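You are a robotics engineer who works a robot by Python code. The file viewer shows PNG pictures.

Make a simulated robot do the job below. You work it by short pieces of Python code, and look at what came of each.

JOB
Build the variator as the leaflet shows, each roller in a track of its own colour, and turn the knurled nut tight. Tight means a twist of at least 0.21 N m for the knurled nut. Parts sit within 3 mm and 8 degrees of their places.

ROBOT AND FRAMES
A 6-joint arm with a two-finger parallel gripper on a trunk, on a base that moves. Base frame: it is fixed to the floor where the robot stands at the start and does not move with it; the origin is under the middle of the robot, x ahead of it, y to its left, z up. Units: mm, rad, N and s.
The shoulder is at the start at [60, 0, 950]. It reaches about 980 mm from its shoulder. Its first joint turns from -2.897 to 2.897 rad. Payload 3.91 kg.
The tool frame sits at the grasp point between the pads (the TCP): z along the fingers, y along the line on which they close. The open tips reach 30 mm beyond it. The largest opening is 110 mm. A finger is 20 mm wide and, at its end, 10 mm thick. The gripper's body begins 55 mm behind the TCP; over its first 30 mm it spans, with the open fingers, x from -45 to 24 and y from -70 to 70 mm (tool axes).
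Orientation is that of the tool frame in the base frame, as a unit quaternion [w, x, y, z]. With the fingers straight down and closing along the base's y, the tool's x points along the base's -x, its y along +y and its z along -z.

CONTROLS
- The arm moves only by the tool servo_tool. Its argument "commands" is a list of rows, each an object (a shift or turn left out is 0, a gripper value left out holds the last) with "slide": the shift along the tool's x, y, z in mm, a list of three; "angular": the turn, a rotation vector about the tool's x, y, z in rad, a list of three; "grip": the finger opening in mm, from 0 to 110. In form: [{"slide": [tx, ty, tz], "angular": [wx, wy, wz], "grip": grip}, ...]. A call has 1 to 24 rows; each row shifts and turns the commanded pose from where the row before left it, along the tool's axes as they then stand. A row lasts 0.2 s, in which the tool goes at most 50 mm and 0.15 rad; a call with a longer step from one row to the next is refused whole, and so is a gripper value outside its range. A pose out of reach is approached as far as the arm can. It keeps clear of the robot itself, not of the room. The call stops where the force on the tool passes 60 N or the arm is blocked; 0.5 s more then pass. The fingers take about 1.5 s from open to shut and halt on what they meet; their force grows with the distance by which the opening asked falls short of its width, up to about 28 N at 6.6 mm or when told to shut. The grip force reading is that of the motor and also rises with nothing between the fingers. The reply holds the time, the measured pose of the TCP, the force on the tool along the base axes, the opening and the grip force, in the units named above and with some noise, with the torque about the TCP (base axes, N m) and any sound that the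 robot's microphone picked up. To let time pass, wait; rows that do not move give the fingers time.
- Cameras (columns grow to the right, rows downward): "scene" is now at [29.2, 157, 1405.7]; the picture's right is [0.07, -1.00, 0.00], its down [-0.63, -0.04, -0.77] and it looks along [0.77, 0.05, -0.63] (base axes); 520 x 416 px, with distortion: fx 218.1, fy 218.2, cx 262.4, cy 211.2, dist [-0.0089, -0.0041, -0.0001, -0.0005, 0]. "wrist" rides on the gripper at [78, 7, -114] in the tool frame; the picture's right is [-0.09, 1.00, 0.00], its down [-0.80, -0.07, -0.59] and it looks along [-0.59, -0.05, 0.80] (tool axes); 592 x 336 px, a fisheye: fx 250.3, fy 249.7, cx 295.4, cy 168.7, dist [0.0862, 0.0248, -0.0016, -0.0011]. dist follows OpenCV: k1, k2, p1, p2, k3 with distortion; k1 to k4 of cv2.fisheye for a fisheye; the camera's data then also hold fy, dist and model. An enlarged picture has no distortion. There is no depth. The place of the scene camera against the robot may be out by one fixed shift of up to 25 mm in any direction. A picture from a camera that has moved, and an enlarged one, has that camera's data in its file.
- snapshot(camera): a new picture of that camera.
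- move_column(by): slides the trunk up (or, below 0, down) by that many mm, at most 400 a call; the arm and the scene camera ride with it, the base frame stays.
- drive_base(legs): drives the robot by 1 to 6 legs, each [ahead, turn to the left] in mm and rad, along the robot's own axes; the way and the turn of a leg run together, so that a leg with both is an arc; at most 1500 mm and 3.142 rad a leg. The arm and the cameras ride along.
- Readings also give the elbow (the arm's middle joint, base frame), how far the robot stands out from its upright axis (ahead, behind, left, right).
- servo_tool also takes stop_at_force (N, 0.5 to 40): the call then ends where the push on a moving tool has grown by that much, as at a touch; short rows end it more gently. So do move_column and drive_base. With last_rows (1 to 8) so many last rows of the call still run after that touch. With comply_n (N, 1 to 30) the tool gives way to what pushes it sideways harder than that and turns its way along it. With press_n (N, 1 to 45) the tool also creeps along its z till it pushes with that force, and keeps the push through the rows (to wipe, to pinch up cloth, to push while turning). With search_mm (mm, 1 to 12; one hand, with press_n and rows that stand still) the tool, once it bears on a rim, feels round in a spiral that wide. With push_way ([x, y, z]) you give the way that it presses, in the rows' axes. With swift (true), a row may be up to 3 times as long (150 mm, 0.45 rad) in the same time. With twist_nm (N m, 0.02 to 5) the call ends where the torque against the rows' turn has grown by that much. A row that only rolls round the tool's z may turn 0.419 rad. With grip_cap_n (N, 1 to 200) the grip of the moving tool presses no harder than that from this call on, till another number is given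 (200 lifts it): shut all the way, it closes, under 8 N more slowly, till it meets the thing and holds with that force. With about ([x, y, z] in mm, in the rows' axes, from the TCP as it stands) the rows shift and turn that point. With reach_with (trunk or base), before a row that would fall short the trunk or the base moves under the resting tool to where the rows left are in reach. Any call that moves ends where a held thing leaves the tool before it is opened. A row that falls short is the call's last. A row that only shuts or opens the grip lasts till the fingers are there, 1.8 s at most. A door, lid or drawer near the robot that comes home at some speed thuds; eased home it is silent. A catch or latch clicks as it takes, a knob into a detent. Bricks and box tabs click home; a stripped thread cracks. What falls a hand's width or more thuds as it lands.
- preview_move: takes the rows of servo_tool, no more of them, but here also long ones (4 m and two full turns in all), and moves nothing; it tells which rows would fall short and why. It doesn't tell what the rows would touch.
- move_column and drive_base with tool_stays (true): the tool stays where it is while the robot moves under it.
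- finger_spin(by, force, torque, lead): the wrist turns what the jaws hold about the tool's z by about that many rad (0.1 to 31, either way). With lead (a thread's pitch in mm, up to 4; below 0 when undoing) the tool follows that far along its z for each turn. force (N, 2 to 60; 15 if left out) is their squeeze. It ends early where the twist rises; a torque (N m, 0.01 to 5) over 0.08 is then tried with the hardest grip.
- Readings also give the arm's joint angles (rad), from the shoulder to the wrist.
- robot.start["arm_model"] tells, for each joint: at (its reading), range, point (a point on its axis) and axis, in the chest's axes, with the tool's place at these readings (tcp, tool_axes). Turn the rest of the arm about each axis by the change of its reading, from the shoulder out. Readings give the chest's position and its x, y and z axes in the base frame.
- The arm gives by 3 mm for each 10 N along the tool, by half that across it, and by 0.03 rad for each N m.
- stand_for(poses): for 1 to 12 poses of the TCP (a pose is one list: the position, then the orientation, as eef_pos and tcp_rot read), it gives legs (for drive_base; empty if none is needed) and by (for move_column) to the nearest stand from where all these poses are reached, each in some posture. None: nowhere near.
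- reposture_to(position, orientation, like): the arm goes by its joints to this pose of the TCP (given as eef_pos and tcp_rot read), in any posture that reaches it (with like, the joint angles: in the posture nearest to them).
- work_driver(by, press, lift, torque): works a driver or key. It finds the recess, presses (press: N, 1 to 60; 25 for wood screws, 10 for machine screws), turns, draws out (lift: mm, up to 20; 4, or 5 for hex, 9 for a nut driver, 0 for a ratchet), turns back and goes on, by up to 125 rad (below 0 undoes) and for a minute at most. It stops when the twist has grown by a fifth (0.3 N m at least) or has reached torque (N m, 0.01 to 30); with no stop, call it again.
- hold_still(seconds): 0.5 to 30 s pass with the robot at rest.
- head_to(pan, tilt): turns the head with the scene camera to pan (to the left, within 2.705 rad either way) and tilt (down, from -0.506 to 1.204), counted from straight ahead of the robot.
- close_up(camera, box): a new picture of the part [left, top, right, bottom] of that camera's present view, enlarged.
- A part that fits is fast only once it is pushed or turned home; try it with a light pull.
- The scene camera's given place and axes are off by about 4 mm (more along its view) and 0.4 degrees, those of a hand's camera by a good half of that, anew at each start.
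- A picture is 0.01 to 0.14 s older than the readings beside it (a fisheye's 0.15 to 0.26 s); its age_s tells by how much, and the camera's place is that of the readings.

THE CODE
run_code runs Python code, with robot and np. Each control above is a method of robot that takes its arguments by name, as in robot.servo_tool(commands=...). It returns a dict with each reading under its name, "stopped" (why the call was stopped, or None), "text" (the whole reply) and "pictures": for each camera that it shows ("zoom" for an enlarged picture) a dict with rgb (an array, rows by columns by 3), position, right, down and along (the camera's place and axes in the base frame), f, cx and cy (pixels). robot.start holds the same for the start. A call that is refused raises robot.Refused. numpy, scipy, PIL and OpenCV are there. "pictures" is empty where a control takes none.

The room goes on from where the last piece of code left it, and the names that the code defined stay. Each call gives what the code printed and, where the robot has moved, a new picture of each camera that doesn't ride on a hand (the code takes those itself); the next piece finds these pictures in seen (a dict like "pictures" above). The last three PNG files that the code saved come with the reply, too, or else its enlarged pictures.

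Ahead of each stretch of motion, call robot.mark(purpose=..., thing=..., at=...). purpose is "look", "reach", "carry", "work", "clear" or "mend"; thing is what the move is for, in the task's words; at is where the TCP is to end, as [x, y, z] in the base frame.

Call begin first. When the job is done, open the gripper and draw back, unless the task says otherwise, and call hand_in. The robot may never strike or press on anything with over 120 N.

Request:
begin()

```text
The code runs in /workdir/runs/start0.
time_s: 0.0
eef_pos: [451.5, -2.8, 1051.8]
tcp_rot: [-0.001, -0.001, 1.0, 0.0]
ft_force: [-0.5, 0.3, 0.5]
moment: [0.02, -0.01, 0.0]
finger_gap: 109.9
gripper_force: 0.1
joint angles: [0.005, -0.014, 0.0, 1.937, 0.0, 1.218, -0.005]
elbow: [93.4, -2.2, 1350.1]
trunk travel left (down, up): [-375.0, 235.0]
robot x, y, heading: [2.1, 0.1, -0.003]
stands out: [497.0, 260.0, 263.0, 263.0]
chest position: [0.3, 0.4, 950.3]
chest axes: [[1.0, 0.0, -0.0001], [0.0, 1.0, 0.0], [0.0001, 0.0, 1.0]]
head pan, tilt: [0.066, 0.686]
at 0 s; pictures: scene
```

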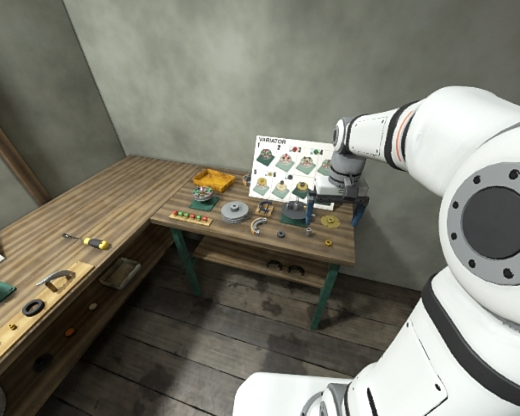

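```python
print(robot.start.keys())
print(robot.start['arm_model'])
for k,v in robot.start['pictures'].items():
    print(k,{a:b for a,b in v.items() if a!='rgb'})
from PIL import Image
def save(p,name):
    Image.fromarray(np.asarray(p['rgb']).astype(np.uint8)).save(name)
r=robot.close_up(camera='scene',box=[160,120,370,270]); save(r['pictures']['zoom'],'a.png'); print(r['text'])
print(r['pictures']['zoom']['rgb'].shape)
r=robot.close_up(camera='scene',box=[245,130,345,210]); save(r['pictures']['zoom'],'b.png')
r=robot.snapshot(camera='wrist'); save(r['pictures']['wrist'],'c.png'); print({a:b for a,b in r['pictures']['wrist'].items() if a!='rgb'})
```

```text
dict_keys(['stopped', 'text', 'time_s', 'eef_pos', 'tcp_rot', 'ft_force', 'moment', 'finger_gap', 'gripper_force', 'joint angles', 'elbow', 'trunk travel left (down, up)', 'robot x, y, heading', 'stands out', 'chest position', 'chest axes', 'head pan, tilt', 'pictures', 'arm_model'])
{'at': [0.00593, -0.01466, 0.0, 1.93801, 0.0, 1.21824, -0.00593], 'range': [[-2.86234, 2.86234], [-1.46608, 2.05949], [0.0, 0.0], [0.03491, 2.56563], [-2.86234, 2.86234], [-2.00713, 2.00713], [-3.00197, 3.00197]], 'point': [[60.0, 0.0, -159.8], [59.9, 0.0, 0.2], [58.2, 0.0, 120.1], [91.9, -0.2, 400.7], [216.0, -1.0, 395.3], [452.2, -2.3, 308.4], [452.2, -2.3, 238.4]], 'axis': [[0.0001, 0.0, -1.0], [0.0059, 1.0, 0.0], [0.0, 0.0, 0.0], [0.0059, 1.0, 0.0], [0.9385, -0.0055, -0.3452], [0.0059, 1.0, 0.0], [0.0001, 0.0, -1.0]], 'slides': [False, False, False, False, False, False, False], 'tcp': [452.2, -2.3, 103.4], 'tool_axes': [[-1.0, 0.0, -0.0001], [0.0, 1.0, 0.0], [0.0001, 0.0, -1.0]]}
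scene {'position': array([  29.2,  157. , 1405.7]), 'right': array([ 0.0655, -0.9979,  0.    ]), 'down': array([-0.6317, -0.0415, -0.7741]), 'along': array([ 0.7724,  0.0507, -0.6331]), 'f': 218.1, 'cx': 262.4, 'cy': 211.2, 'fy': 218.2, 'dist': array([-0.0089, -0.0041, -0.0001, -0.0005,  0.    ]), 'model': 'radial', 'age_s': 0.022}
wrist {'position': array([ 374.8,    6.1, 1165.7]), 'right': array([8.790e-02, 9.961e-01, 6.000e-04]), 'down': array([ 0.8008, -0.0711,  0.5947]), 'along': array([ 0.5924, -0.0518, -0.804 ]), 'f': 250.3, 'cx': 295.4, 'cy': 168.7, 'fy': 249.7, 'dist': array([ 0.0862,  0.0248, -0.0016, -0.0011]), 'model': 'fisheye', 'age_s': 0.225}
2.47 times; it has an f, cx and cy of its own
(417, 520, 3)
{'position': array([ 374.8,    6.1, 1165.7]), 'right': array([8.790e-02, 9.961e-01, 6.000e-04]), 'down': array([ 0.8008, -0.0711,  0.5947]), 'along': array([ 0.5924, -0.0518, -0.804 ]), 'f': 250.3, 'cx': 295.4, 'cy': 168.7, 'fy': 249.7, 'dist': array([ 0.0862,  0.0248, -0.0016, -0.0011]), 'model': 'fisheye', 'age_s': 0.225}
at 0 s; pictures: a.png, b.png, c.png
```

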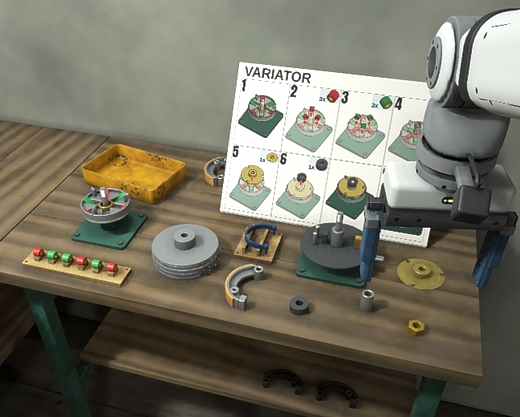

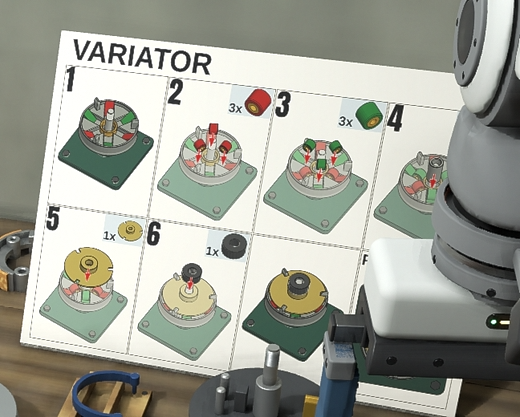

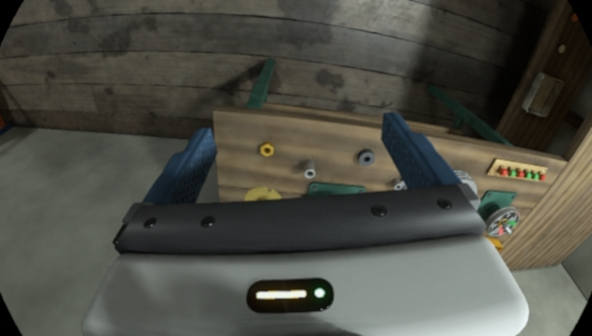

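```python
def zoom(box,name,cam='scene',scale=2):
    r=robot.close_up(camera=cam,box=box); p=r['pictures']['zoom']
    im=Image.fromarray(np.asarray(p['rgb']).astype(np.uint8))
    if scale!=1: im=im.resize((int(im.width*scale),int(im.height*scale)),Image.LANCZOS)
    im.save(name); print(name,r['text'],p['f'],p['cx'],p['cy'],p['rgb'].shape)
    return p
z1=zoom([250,135,300,175],'a.png')
z2=zoom([285,138,335,178],'b.png')
z3=zoom([248,165,318,215],'c.png')
```

```text
a.png 10.39 times; it has an f, cx and cy of its own 2265.3 128.8 792.5 (417, 520, 3)
b.png 10.35 times; it has an f, cx and cy of its own 2257.5 -233.8 759.8 (417, 520, 3)
c.png 7.42 times; it has an f, cx and cy of its own 1618.8 106.7 366.2 (417, 520, 3)
at 0 s; pictures: a.png, b.png, c.png
```

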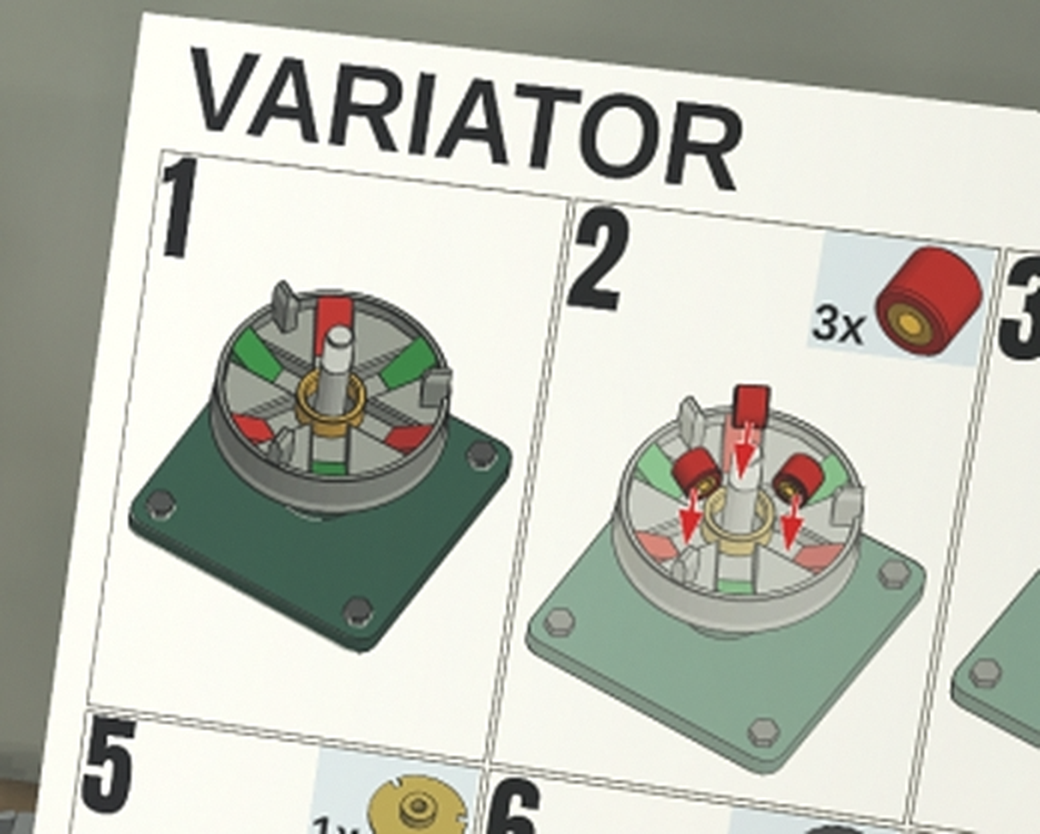

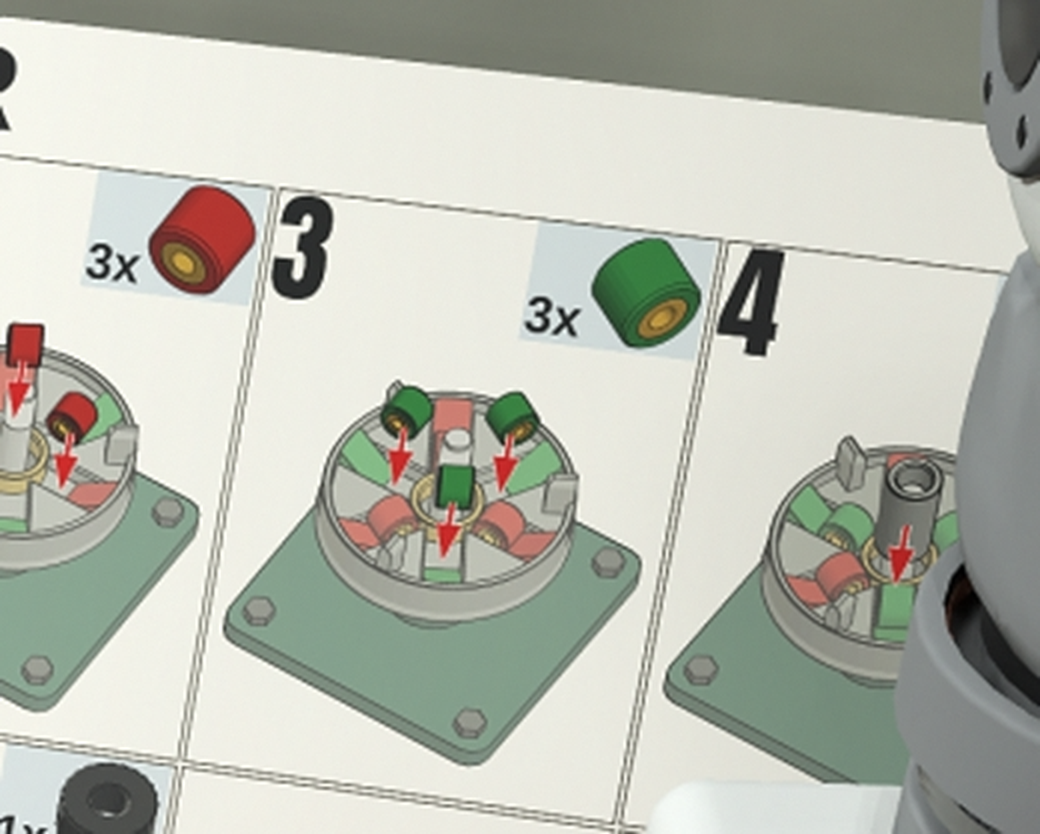

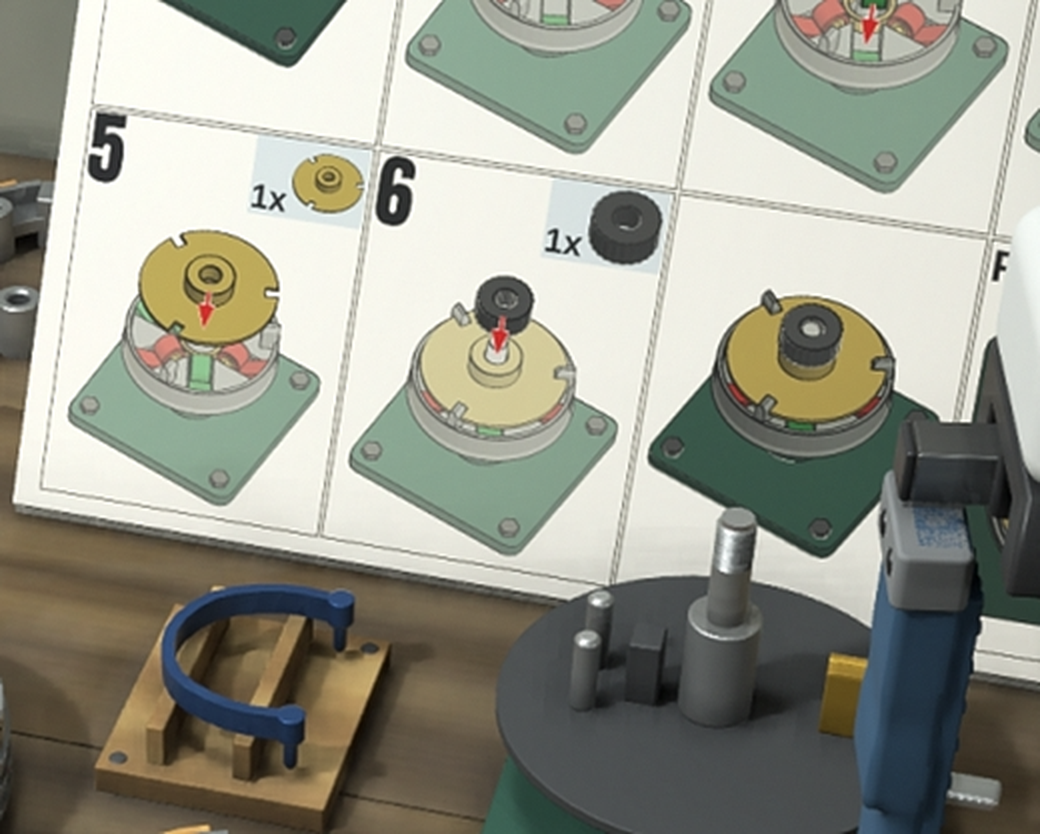

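```python
z4=zoom([165,175,235,231],'a.png')
z5=zoom([215,190,295,254],'b.png')
z6=zoom([275,190,355,254],'c.png')
```

```text
a.png 7.41 times; it has an f, cx and cy of its own 1616.9 723.0 269.5 (417, 520, 3)
b.png 6.50 times; it has an f, cx and cy of its own 1416.7 307.7 138.3 (417, 520, 3)
c.png 6.48 times; it has an f, cx and cy of its own 1412.2 -81.5 138.2 (417, 520, 3)
at 0 s; pictures: a.png, b.png, c.png
```

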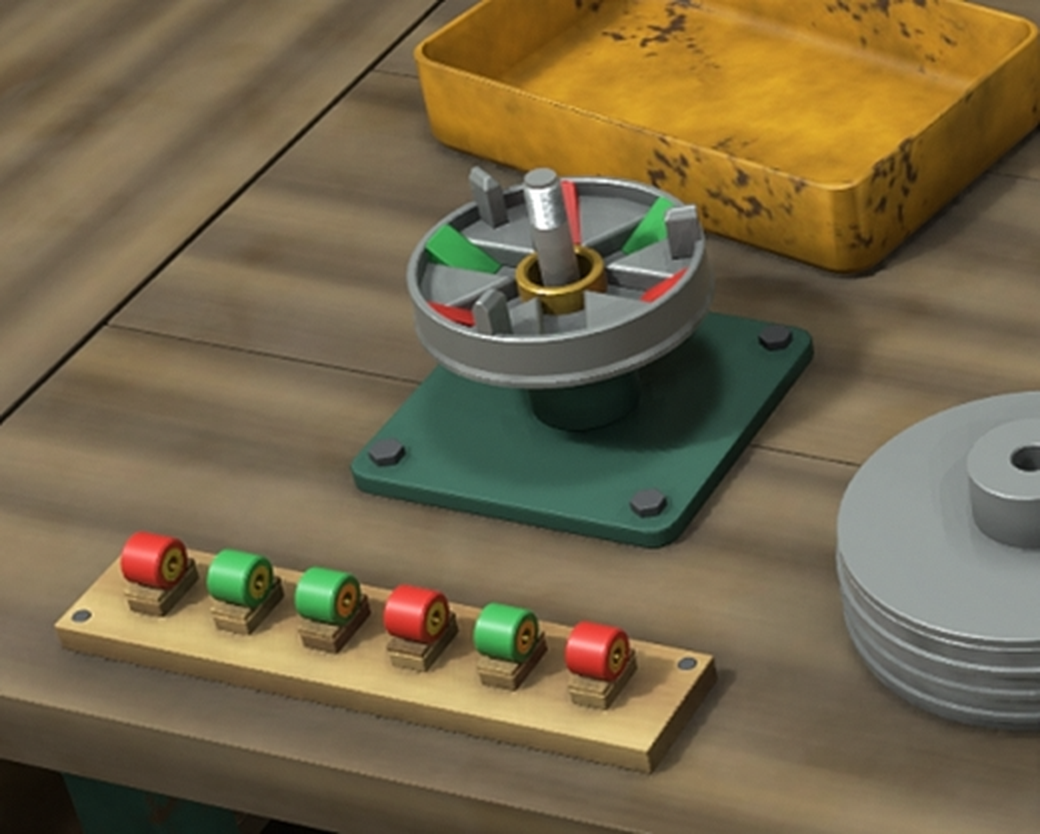

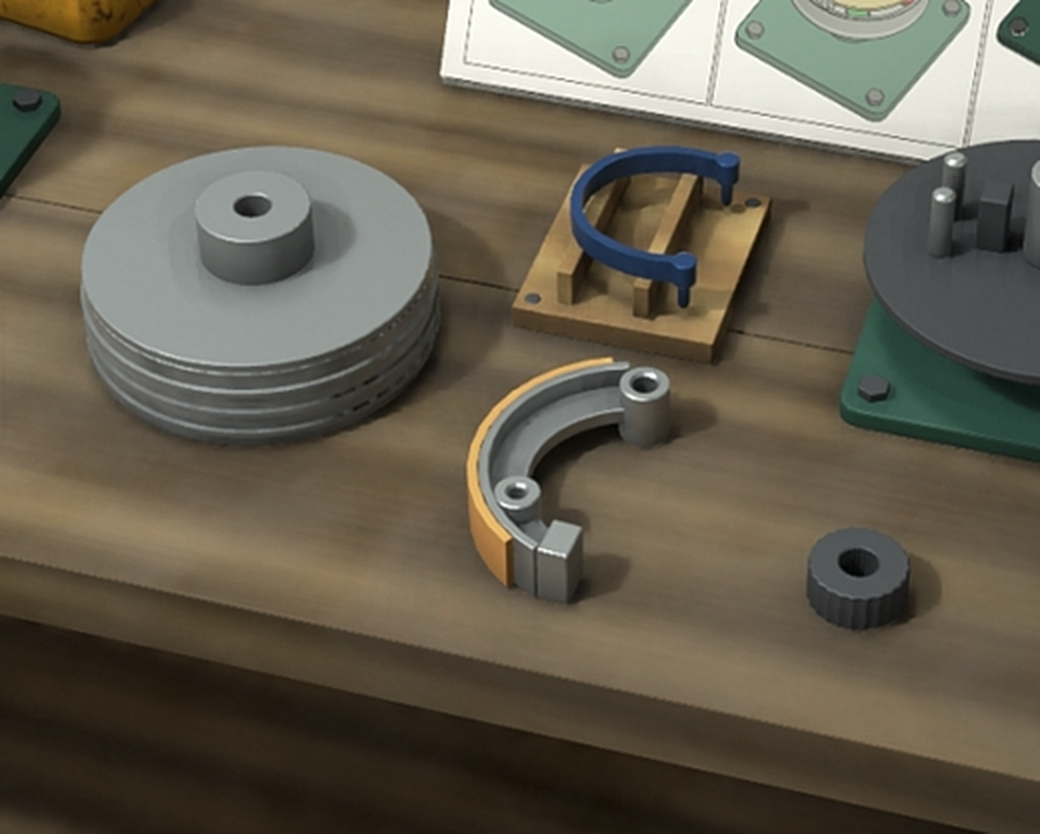

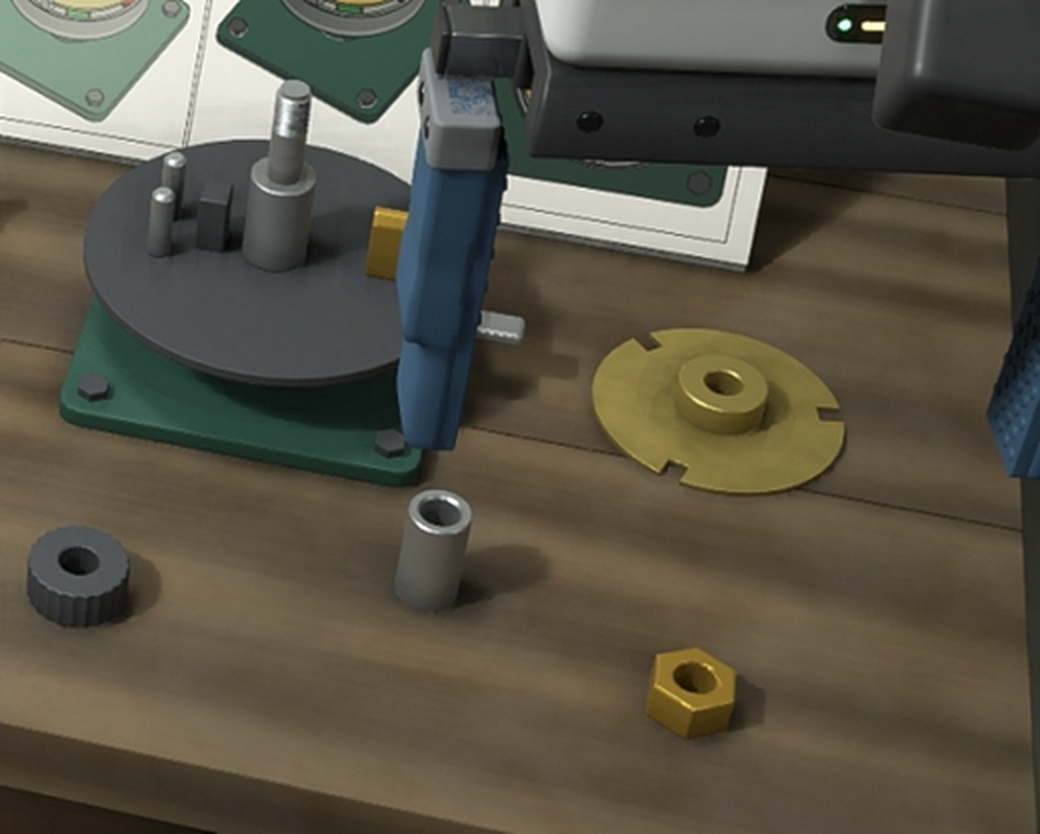

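```python
w1=zoom([470,145,560,245],'a.png','wrist')
w2=zoom([240,120,400,210],'b.png','wrist')
for w in (w1,w2,z4): print({a:b for a,b in w.items() if a!='rgb'})
```

```text
a.png 3.45 times; it has an f, cx and cy of its own 863.7 -684.4 167.1 (592, 592, 3)
b.png 3.55 times; it has an f, cx and cy of its own 887.7 200.4 310.0 (592, 592, 3)
{'position': array([ 374.8,    6.1, 1165.7]), 'right': array([8.790e-02, 9.961e-01, 6.000e-04]), 'down': array([ 0.8008, -0.0711,  0.5947]), 'along': array([ 0.5924, -0.0518, -0.804 ]), 'f': 863.7, 'cx': -684.4, 'cy': 167.1, 'age_s': 0.225}
{'position': array([ 374.8,    6.1, 1165.7]), 'right': array([8.790e-02, 9.961e-01, 6.000e-04]), 'down': array([ 0.8008, -0.0711,  0.5947]), 'along': array([ 0.5924, -0.0518, -0.804 ]), 'f': 887.7, 'cx': 200.4, 'cy': 310.0, 'age_s': 0.225}
{'position': array([  29.2,  157. , 1405.7]), 'right': array([ 0.0655, -0.9979,  0.    ]), 'down': array([-0.6317, -0.0415, -0.7741]), 'along': array([ 0.7724,  0.0507, -0.6331]), 'f': 1616.9, 'cx': 723.0, 'cy': 269.5, 'age_s': 0.022}
at 0 s; pictures: a.png, b.png
```

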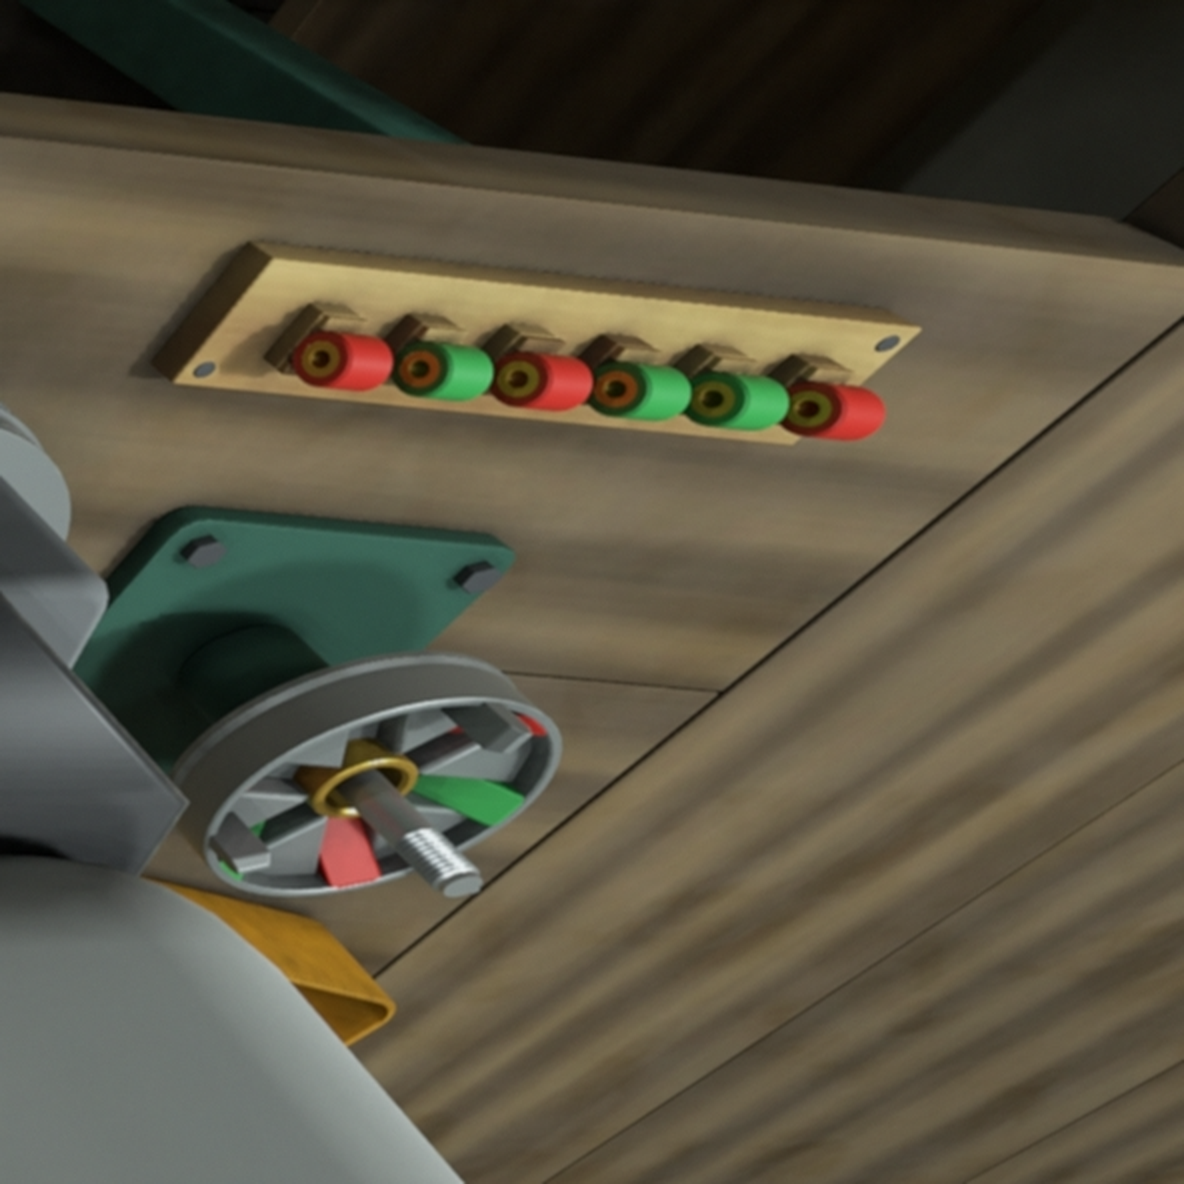

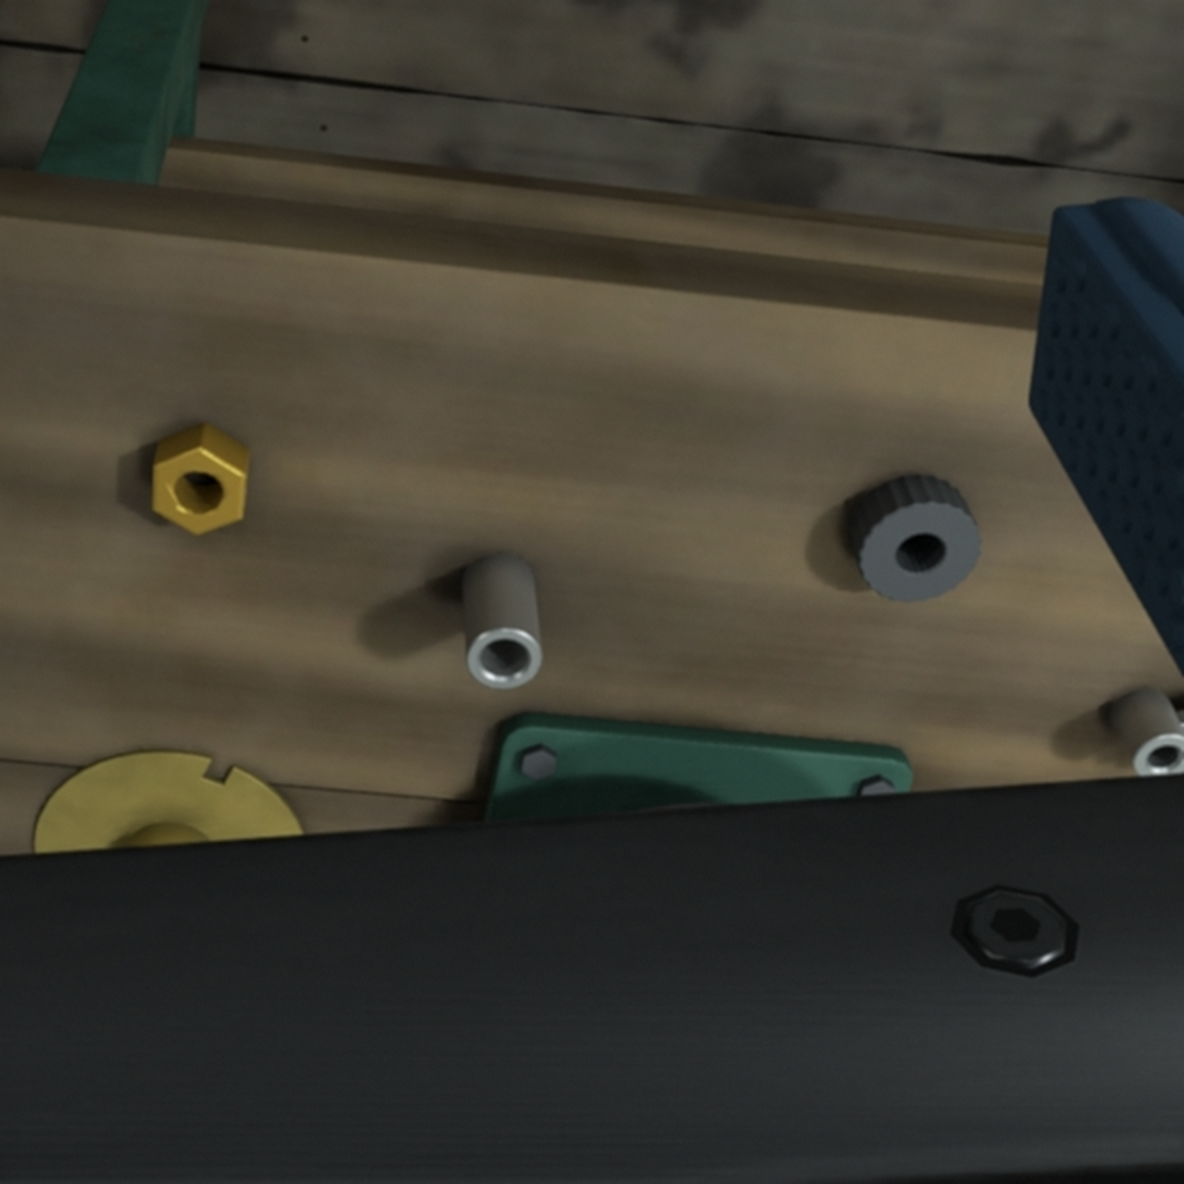

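```python
import cv2
from scipy.spatial.transform import Rotation as Rot
from scipy.optimize import least_squares
np.set_printoptions(precision=2,suppress=True,linewidth=160)
def ray(p,u,v,s=2):
    u=(u+0.5)/s-0.5; v=(v+0.5)/s-0.5
    d=p['right']*(u-p['cx'])/p['f']+p['down']*(v-p['cy'])/p.get('fy',p['f'])+p['along']
    return np.array(p['position'],float),d/np.linalg.norm(d)
def proj(p,X,s=2):
    X=np.atleast_2d(X)-p['position']
    z=X@p['along']
    u=p['f']*(X@p['right'])/z+p['cx']; v=p['f']*(X@p['down'])/z+p['cy']
    return np.stack([(u+0.5)*s-0.5,(v+0.5)*s-0.5],1)
def tri(rays):
    A=np.zeros((3,3));b=np.zeros(3)
    for o,d in rays:
        M=np.eye(3)-np.outer(d,d);A+=M;b+=M@o
    X=np.linalg.solve(A,b)
    return X,[float(np.round(np.linalg.norm(np.cross(X-o,d)),2)) for o,d in rays]
def onz(r,z):
    o,d=r; return o+d*(z-o[2])/d[2]
pairs={'shaft top':[(z4,541,177),(w1,462,884)],
'boltNR':[(z4,648,501),(w1,205,552)],
'boltNL':[(z4,386,451),(w1,479,577)],
'rack screw L':[(z4,82,615),(w1,887,343)],
'rack screw R':[(z4,687,663),(w1,204,370)],
'roller6 face':[(z4,617,655),(w1,319,358)],
'roller1 face':[(z4,174,565),(w1,812,408)],
'hexnut':[(z6,694,677),(w2,200,491)],
'sleeve':[(z6,440,511),(w2,505,657)],
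'knurl':[(z6,78,560),(w2,920,552)],
'bolt2':[(z6,389,441),(w2,539,763)],
}
for k,v in pairs.items():
    print(k,*tri([ray(*a) for a in v]))
```

```text
shaft top [835.24 484.82 868.35] [2.91, 2.91]
boltNR [782.64 450.88 785.93] [3.38, 3.38]
boltNL [799.92 537.97 787.26] [3.56, 3.56]
rack screw L [715.3  600.36 788.34] [4.07, 4.07]
rack screw R [710.99 420.77 784.62] [3.52, 3.52]
roller6 face [698.07 435.62 797.95] [3.69, 3.69]
roller1 face [724.12 572.87 802.14] [3.55, 3.55]
hexnut [609.43 -60.65 789.92] [4.56, 4.56]
sleeve [661.52  11.09 800.91] [4.06, 4.06]
knurl [651.61 121.27 781.86] [4.07, 4.07]
bolt2 [723.78  18.49 772.46] [3.63, 3.63]
at 0 s; pictures: none, as the robot has not moved
```

```python
S0=robot.start['pictures']['scene']
Image.fromarray(np.asarray(S0['rgb']).astype(np.uint8)).resize((1560,1248),Image.LANCZOS).save('a.png')
def fit(x):
    res=[]
    for k,v in pairs.items():
        o1,d1=ray(*v[0]);o2,d2=ray(*v[1]); o1=o1+x
        n=np.cross(d1,d2);n/=np.linalg.norm(n)
        res.append((o1-o2)@n)
    return np.r_[res,x/30]
sh=least_squares(fit,np.zeros(3)).x; print(sh,fit(sh))
for k,v in pairs.items():
    o1,d1=ray(*v[0]); print(k,*tri([(o1+sh,d1),ray(*v[1])]))
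```

```text
[ 3.19 -9.34 -9.4 ] [-0.11 -0.12  0.42  1.1  -0.25  0.11  0.18  1.21 -0.55 -0.34 -1.3   0.11 -0.31 -0.31]
shaft top [814.71 465.15 878.23] [0.05, 0.05]
boltNR [764.71 433.01 798.17] [0.06, 0.06]
boltNL [782.08 517.65 798.87] [0.21, 0.21]
rack screw L [701.56 579.34 798.68] [0.55, 0.55]
rack screw R [696.24 404.44 796.23] [0.12, 0.12]
roller6 face [683.95 418.93 808.92] [0.06, 0.06]
roller1 face [709.8  552.35 812.34] [0.09, 0.09]
hexnut [610.58 -65.07 784.89] [0.61, 0.61]
sleeve [651.76   8.14 808.22] [0.28, 0.28]
knurl [639.45 115.11 792.82] [0.17, 0.17]
bolt2 [708.68  15.68 784.35] [0.65, 0.65]
at 0 s; pictures: a.png
```

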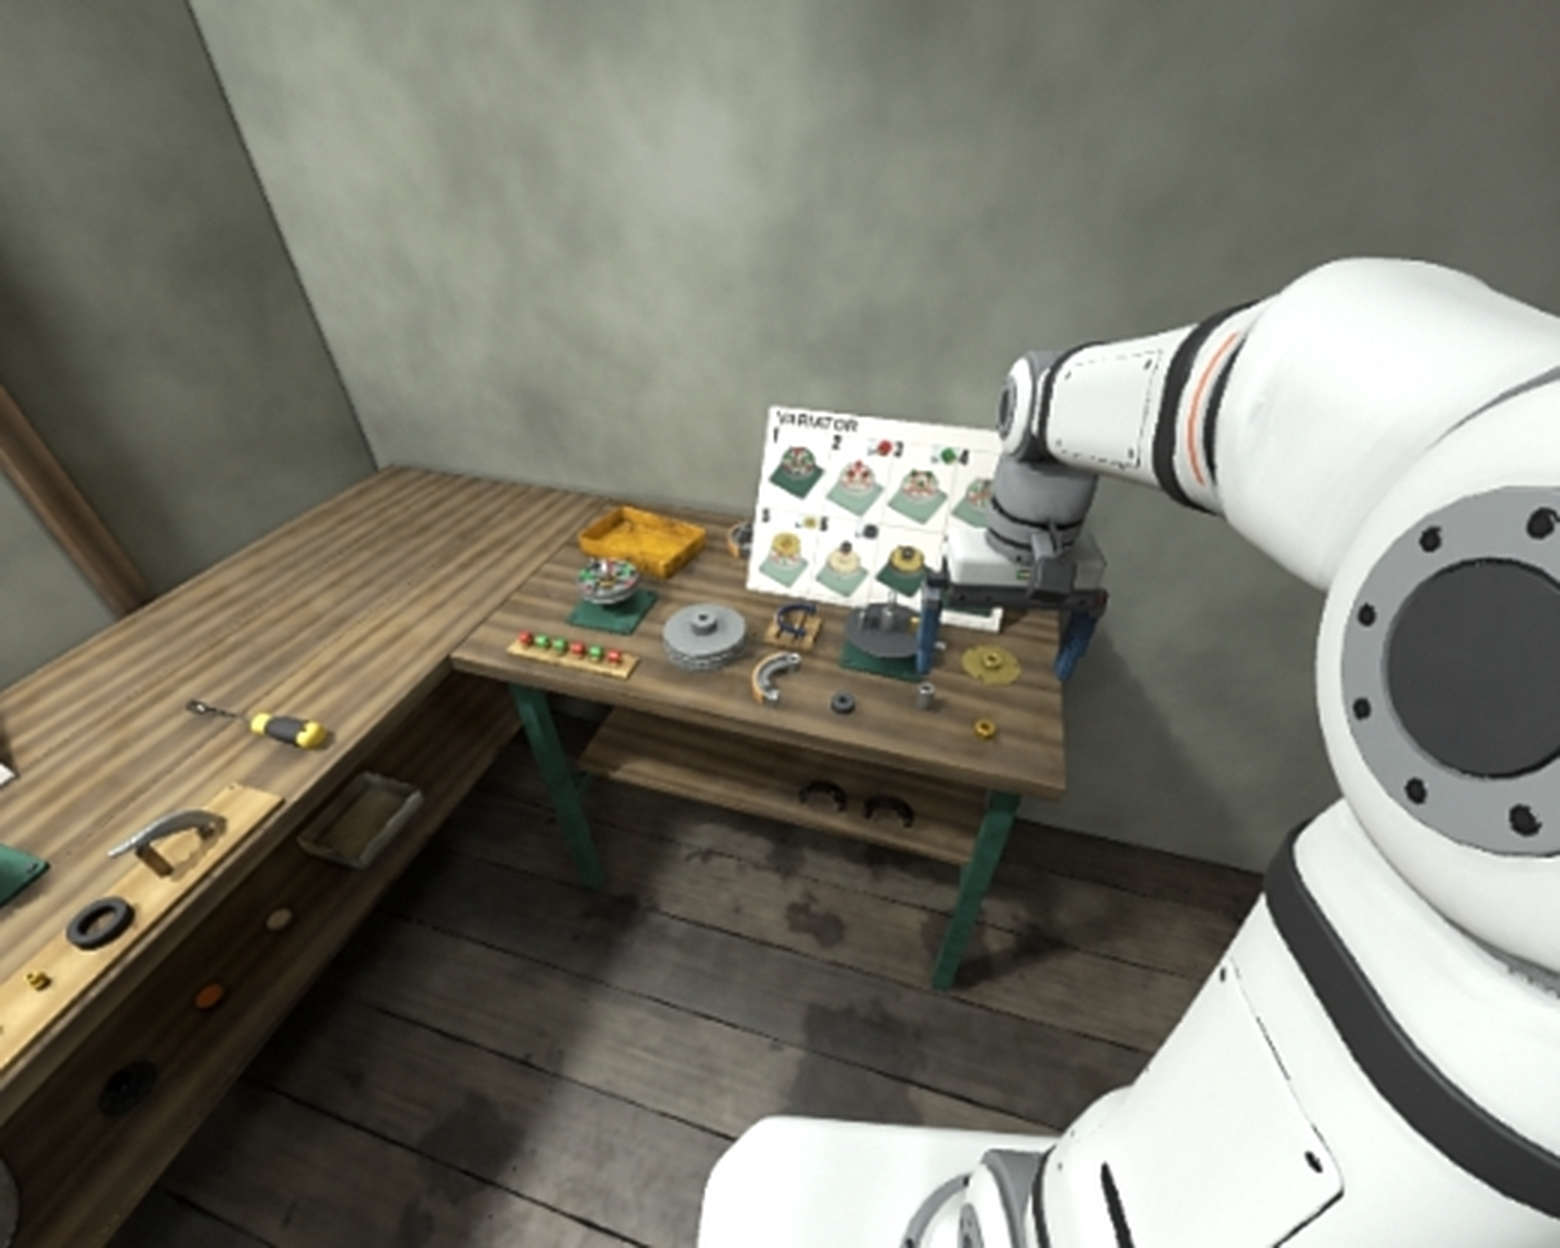

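```python
for n,(u,v) in {'corner':(452,655),'front right':(1065,785),'left edge':(0,1100),'left edge mid':(240,865),'back right':(1060,590),'leaf bl':(748,590),'leaf br':(1000,630)}.items():
    print(n,onz(ray(S0,u,v,3),772))
for n,(u,v) in {'leg L':(595,888),'leg R':(942,988)}.items():
    print(n,onz(ray(S0,u,v,3),0))
for z in (200,300,400): print('base corner',z,onz(ray(S0,770,1118,3),z),onz(ray(S0,700,1200,3),z))
print('plate',onz(ray(z6,722,382),785))
qd=[0,0,1,0]
poses=[[830,480,860]+qd,[830,480,950]+qd,[720,570,810]+qd,[700,430,810]+qd,[720,-80,790]+qd,[655,10,800]+qd,[645,118,790]+qd]
r=robot.stand_for(poses=poses); print(r['text'])
```

```text
corner [722.52 699.04 772.  ]
front right [ 541.01 -140.72  772.  ]
left edge [160.05 812.04 772.  ]
left edge mid [375.72 767.34 772.  ]
back right [ 949.3  -237.19  772.  ]
leaf bl [915.19 282.39 772.  ]
leaf br [ 834.92 -117.65  772.  ]
leg L [795.56 653.25   0.  ]
leg R [ 626.73 -118.88   -0.  ]
base corner 200 [333.53 204.85 200.  ] [231.07 295.35 200.  ]
base corner 300 [308.29 200.88 300.  ] [214.33 283.88 300.  ]
base corner 400 [283.05 196.91 400.  ] [197.59 272.4  400.  ]
plate [750.71 -89.96 785.  ]
legs: [[0.0, 0.785], [318.2, 0.0], [0.0, -0.785]]
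by: 0.0
at 0 s; pictures: scene
```

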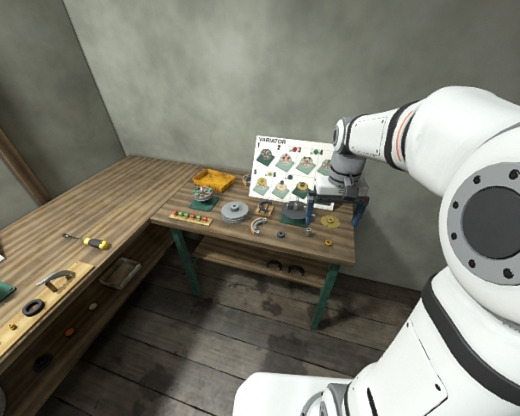

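```python
robot.mark(purpose='reach',thing='red roller (drive up to the bench)',at=[665,247,1052])
r=robot.drive_base(legs=[[0,0.86],[328,0],[0,-0.86]]); print(r['text'])
```

```text
time_s: 7.3
eef_pos: [676.5, 268.8, 1051.1]
tcp_rot: [-0.002, -0.005, 1.0, 0.001]
ft_force: [0.0, -0.2, -0.2]
moment: [0.01, 0.01, 0.02]
finger_gap: 109.9
gripper_force: 0.0
joint angles: [0.007, -0.014, 0.0, 1.937, 0.002, 1.22, -0.009]
elbow: [316.7, 264.0, 1353.3]
trunk travel left (down, up): [-375.0, 235.0]
robot x, y, heading: [225.2, 266.0, 0.014]
stands out: [498.0, 260.0, 263.0, 263.0]
chest position: [224.6, 264.7, 951.2]
chest axes: [[0.9999, 0.0115, -0.0005], [-0.0115, 0.9999, -0.0001], [0.0005, 0.0001, 1.0]]
head pan, tilt: [0.066, 0.686]
at 7 s; pictures: scene
```

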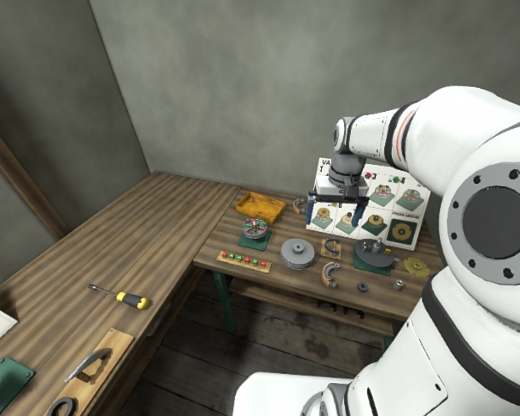

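```python
last=r
y1=zoom([365,170,435,255],'a.png')
y2=zoom([380,208,430,250],'b.png')
y3=zoom([210,208,290,276],'c.png')
print({a:b for a,b in y3.items() if a!='rgb'})
```

```text
a.png 4.87 times; it has an f, cx and cy of its own 1061.4 -414.5 202.0 (417, 520, 3)
b.png 9.86 times; it has an f, cx and cy of its own 2151.0 -1156.0 31.4 (417, 520, 3)
c.png 6.13 times; it has an f, cx and cy of its own 1336.9 336.0 19.5 (417, 520, 3)
{'position': array([ 252. ,  422.7, 1405.6]), 'right': array([ 0.08, -1.  ,  0.  ]), 'down': array([-0.63, -0.05, -0.77]), 'along': array([ 0.77,  0.06, -0.63]), 'f': 1336.9, 'cx': 336.0, 'cy': 19.5, 'age_s': 0.034}
at 7 s; pictures: a.png, b.png, c.png
```

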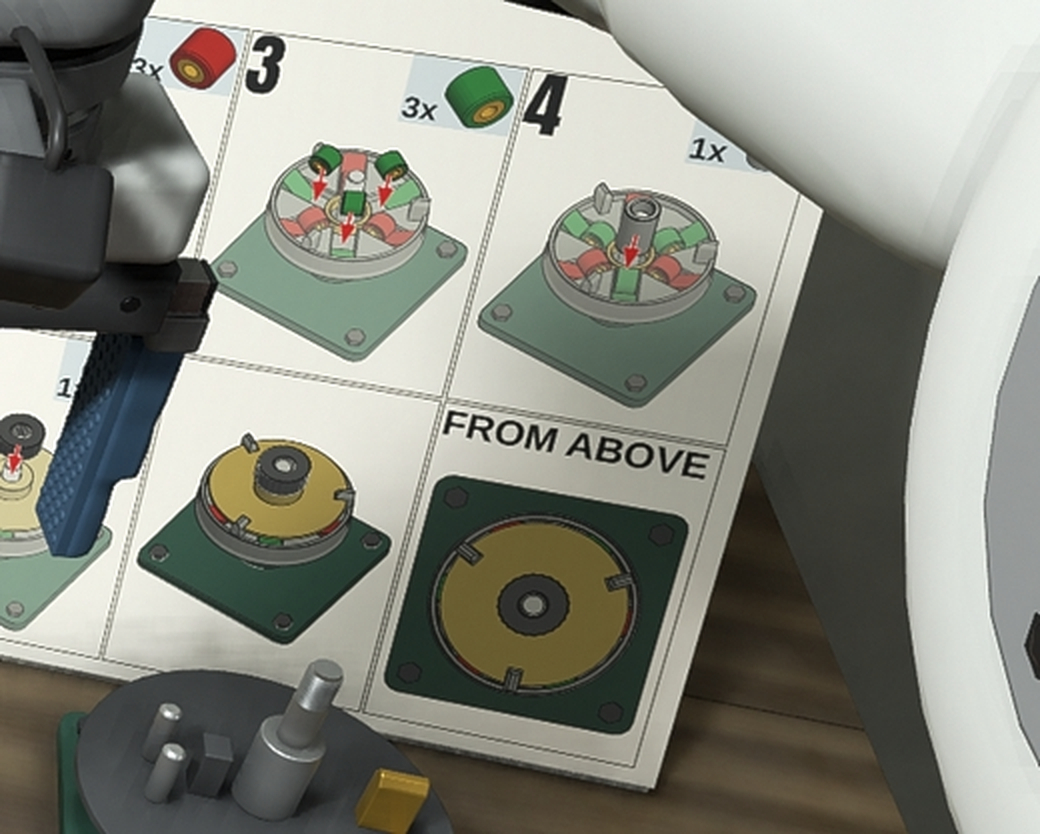

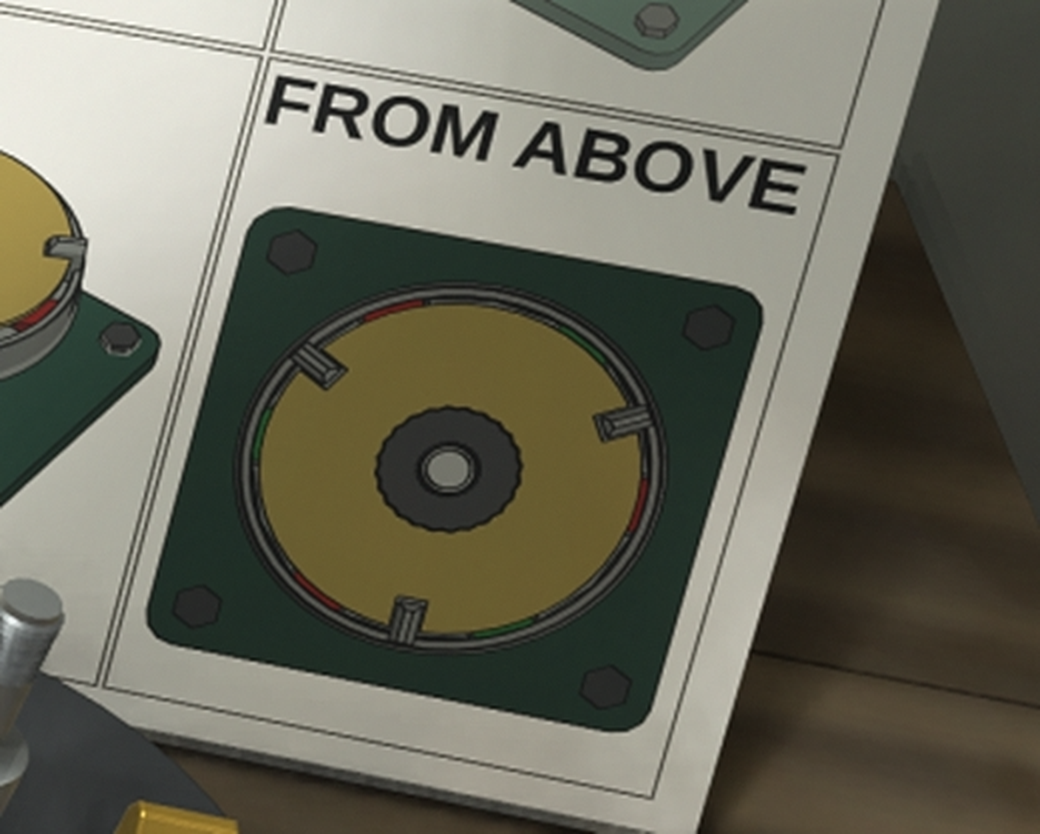

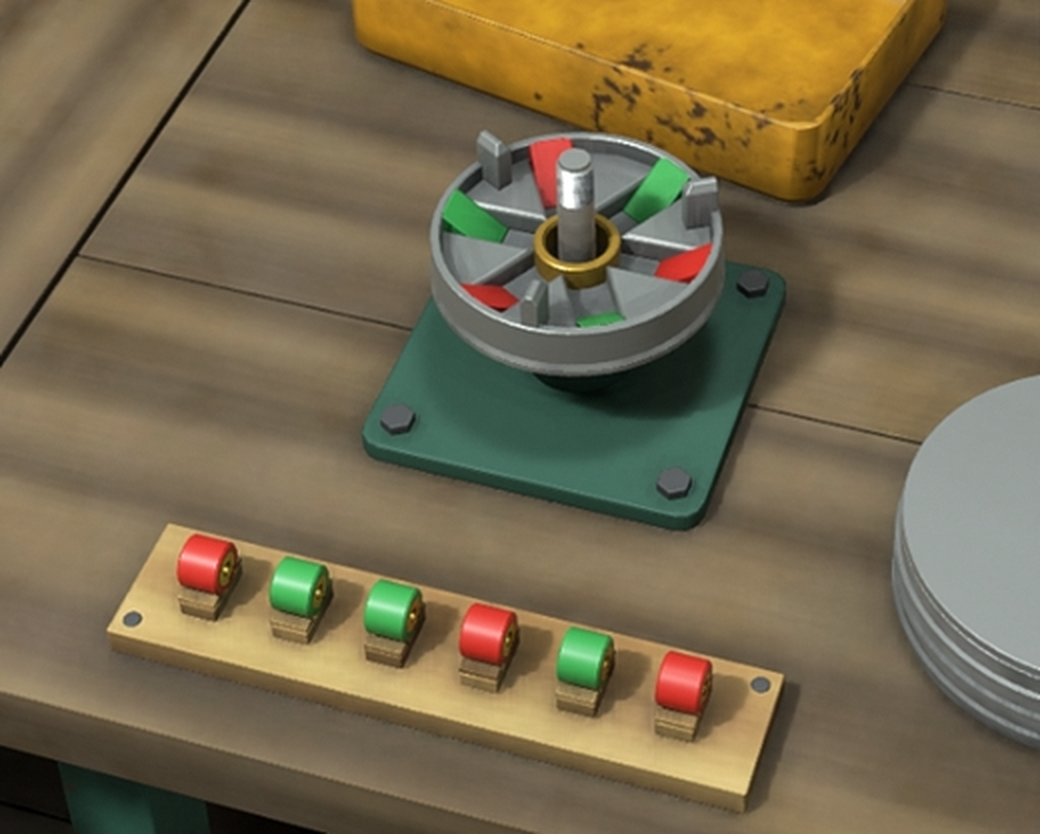

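```python
r=robot.snapshot(camera='wrist'); p=r['pictures']['wrist']
Image.fromarray(np.asarray(p['rgb']).astype(np.uint8)).resize((1184,672),Image.LANCZOS).save('a.png')
print({a:b for a,b in p.items() if a!='rgb'})
y4=zoom([352,236,436,300],'b.png')
```

```text
{'position': array([ 599.1,  274.1, 1166.9]), 'right': array([ 0.08,  1.  , -0.  ]), 'down': array([ 0.8 , -0.06,  0.59]), 'along': array([ 0.59, -0.05, -0.81]), 'f': 250.3, 'cx': 295.4, 'cy': 168.7, 'fy': 249.7, 'dist': array([ 0.09,  0.02, -0.  , -0.  ]), 'model': 'fisheye', 'age_s': 0.237}
b.png 6.06 times; it has an f, cx and cy of its own 1321.4 -544.1 -138.7 (417, 520, 3)
at 7 s; pictures: a.png, b.png
```

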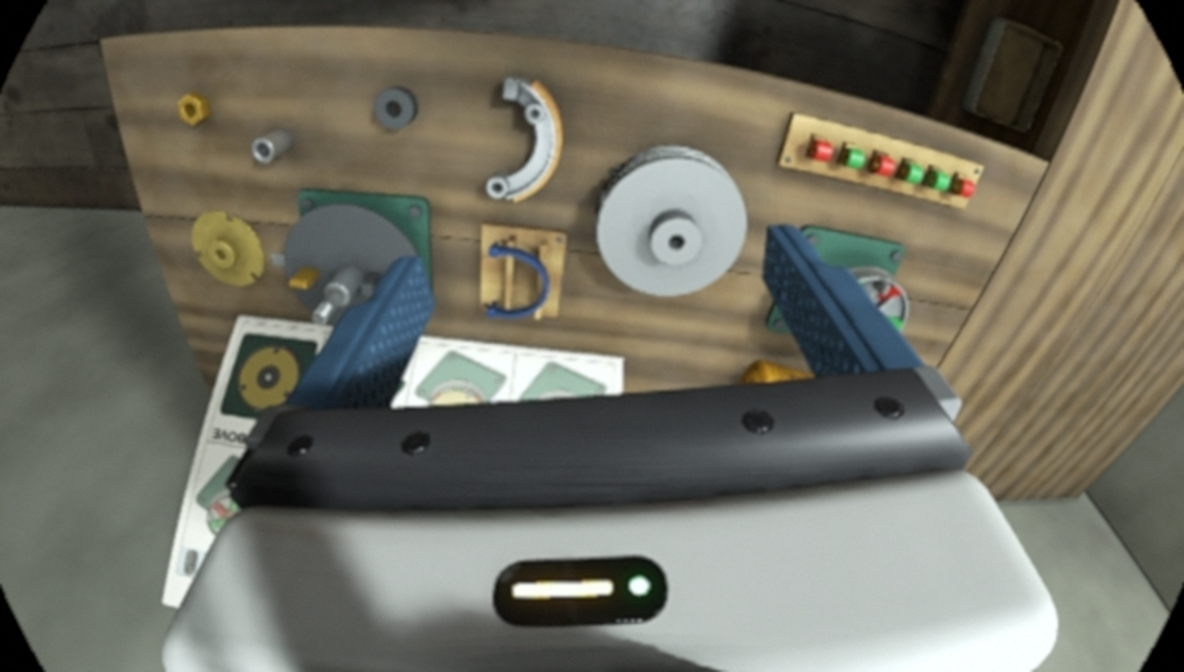

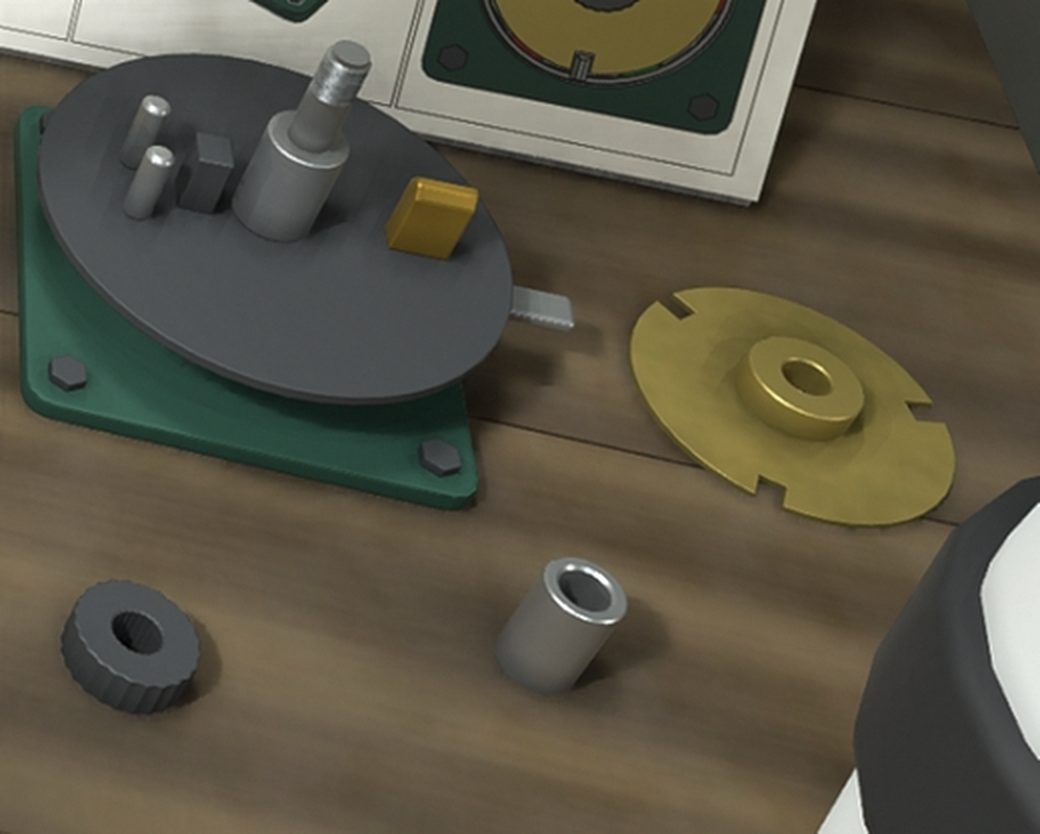

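```python
np.set_printoptions(precision=4,suppress=True,linewidth=160)
for i in range(3):
    r=robot.snapshot(camera='wrist'); p=r['pictures']['wrist']
    print(r.keys() if i==0 else '',p['position'],p['right'],p['along'],r.get('eef_pos'),r.get('tcp_rot'))
print(last['eef_pos'],last['tcp_rot'],last['joint angles'])
v1=zoom([385,50,500,165],'a.png','wrist')
v2=zoom([80,30,220,150],'b.png','wrist')
y5=zoom([232,210,280,248],'c.png')
```

```text
dict_keys(['stopped', 'text', 'taken', 'pictures']) [ 599.1  274.1 1166.9] [ 0.076   0.9971 -0.0008] [ 0.5895 -0.0456 -0.8064] None None
 [ 599.1  274.1 1166.9] [ 0.076   0.9971 -0.0008] [ 0.5895 -0.0456 -0.8064] None None
 [ 599.1  274.1 1166.9] [ 0.076   0.9971 -0.0008] [ 0.5895 -0.0456 -0.8064] None None
[676.5, 268.8, 1051.1] [-0.002, -0.005, 1.0, 0.001] [0.007, -0.014, 0.0, 1.937, 0.002, 1.22, -0.009]
a.png 3.54 times; it has an f, cx and cy of its own 887.0 -328.1 570.1 (592, 592, 3)
b.png 2.83 times; it has an f, cx and cy of its own 709.3 810.8 584.8 (592, 592, 3)
c.png 10.83 times; it has an f, cx and cy of its own 2362.9 329.5 15.8 (417, 520, 3)
at 7 s; pictures: a.png, b.png, c.png
```

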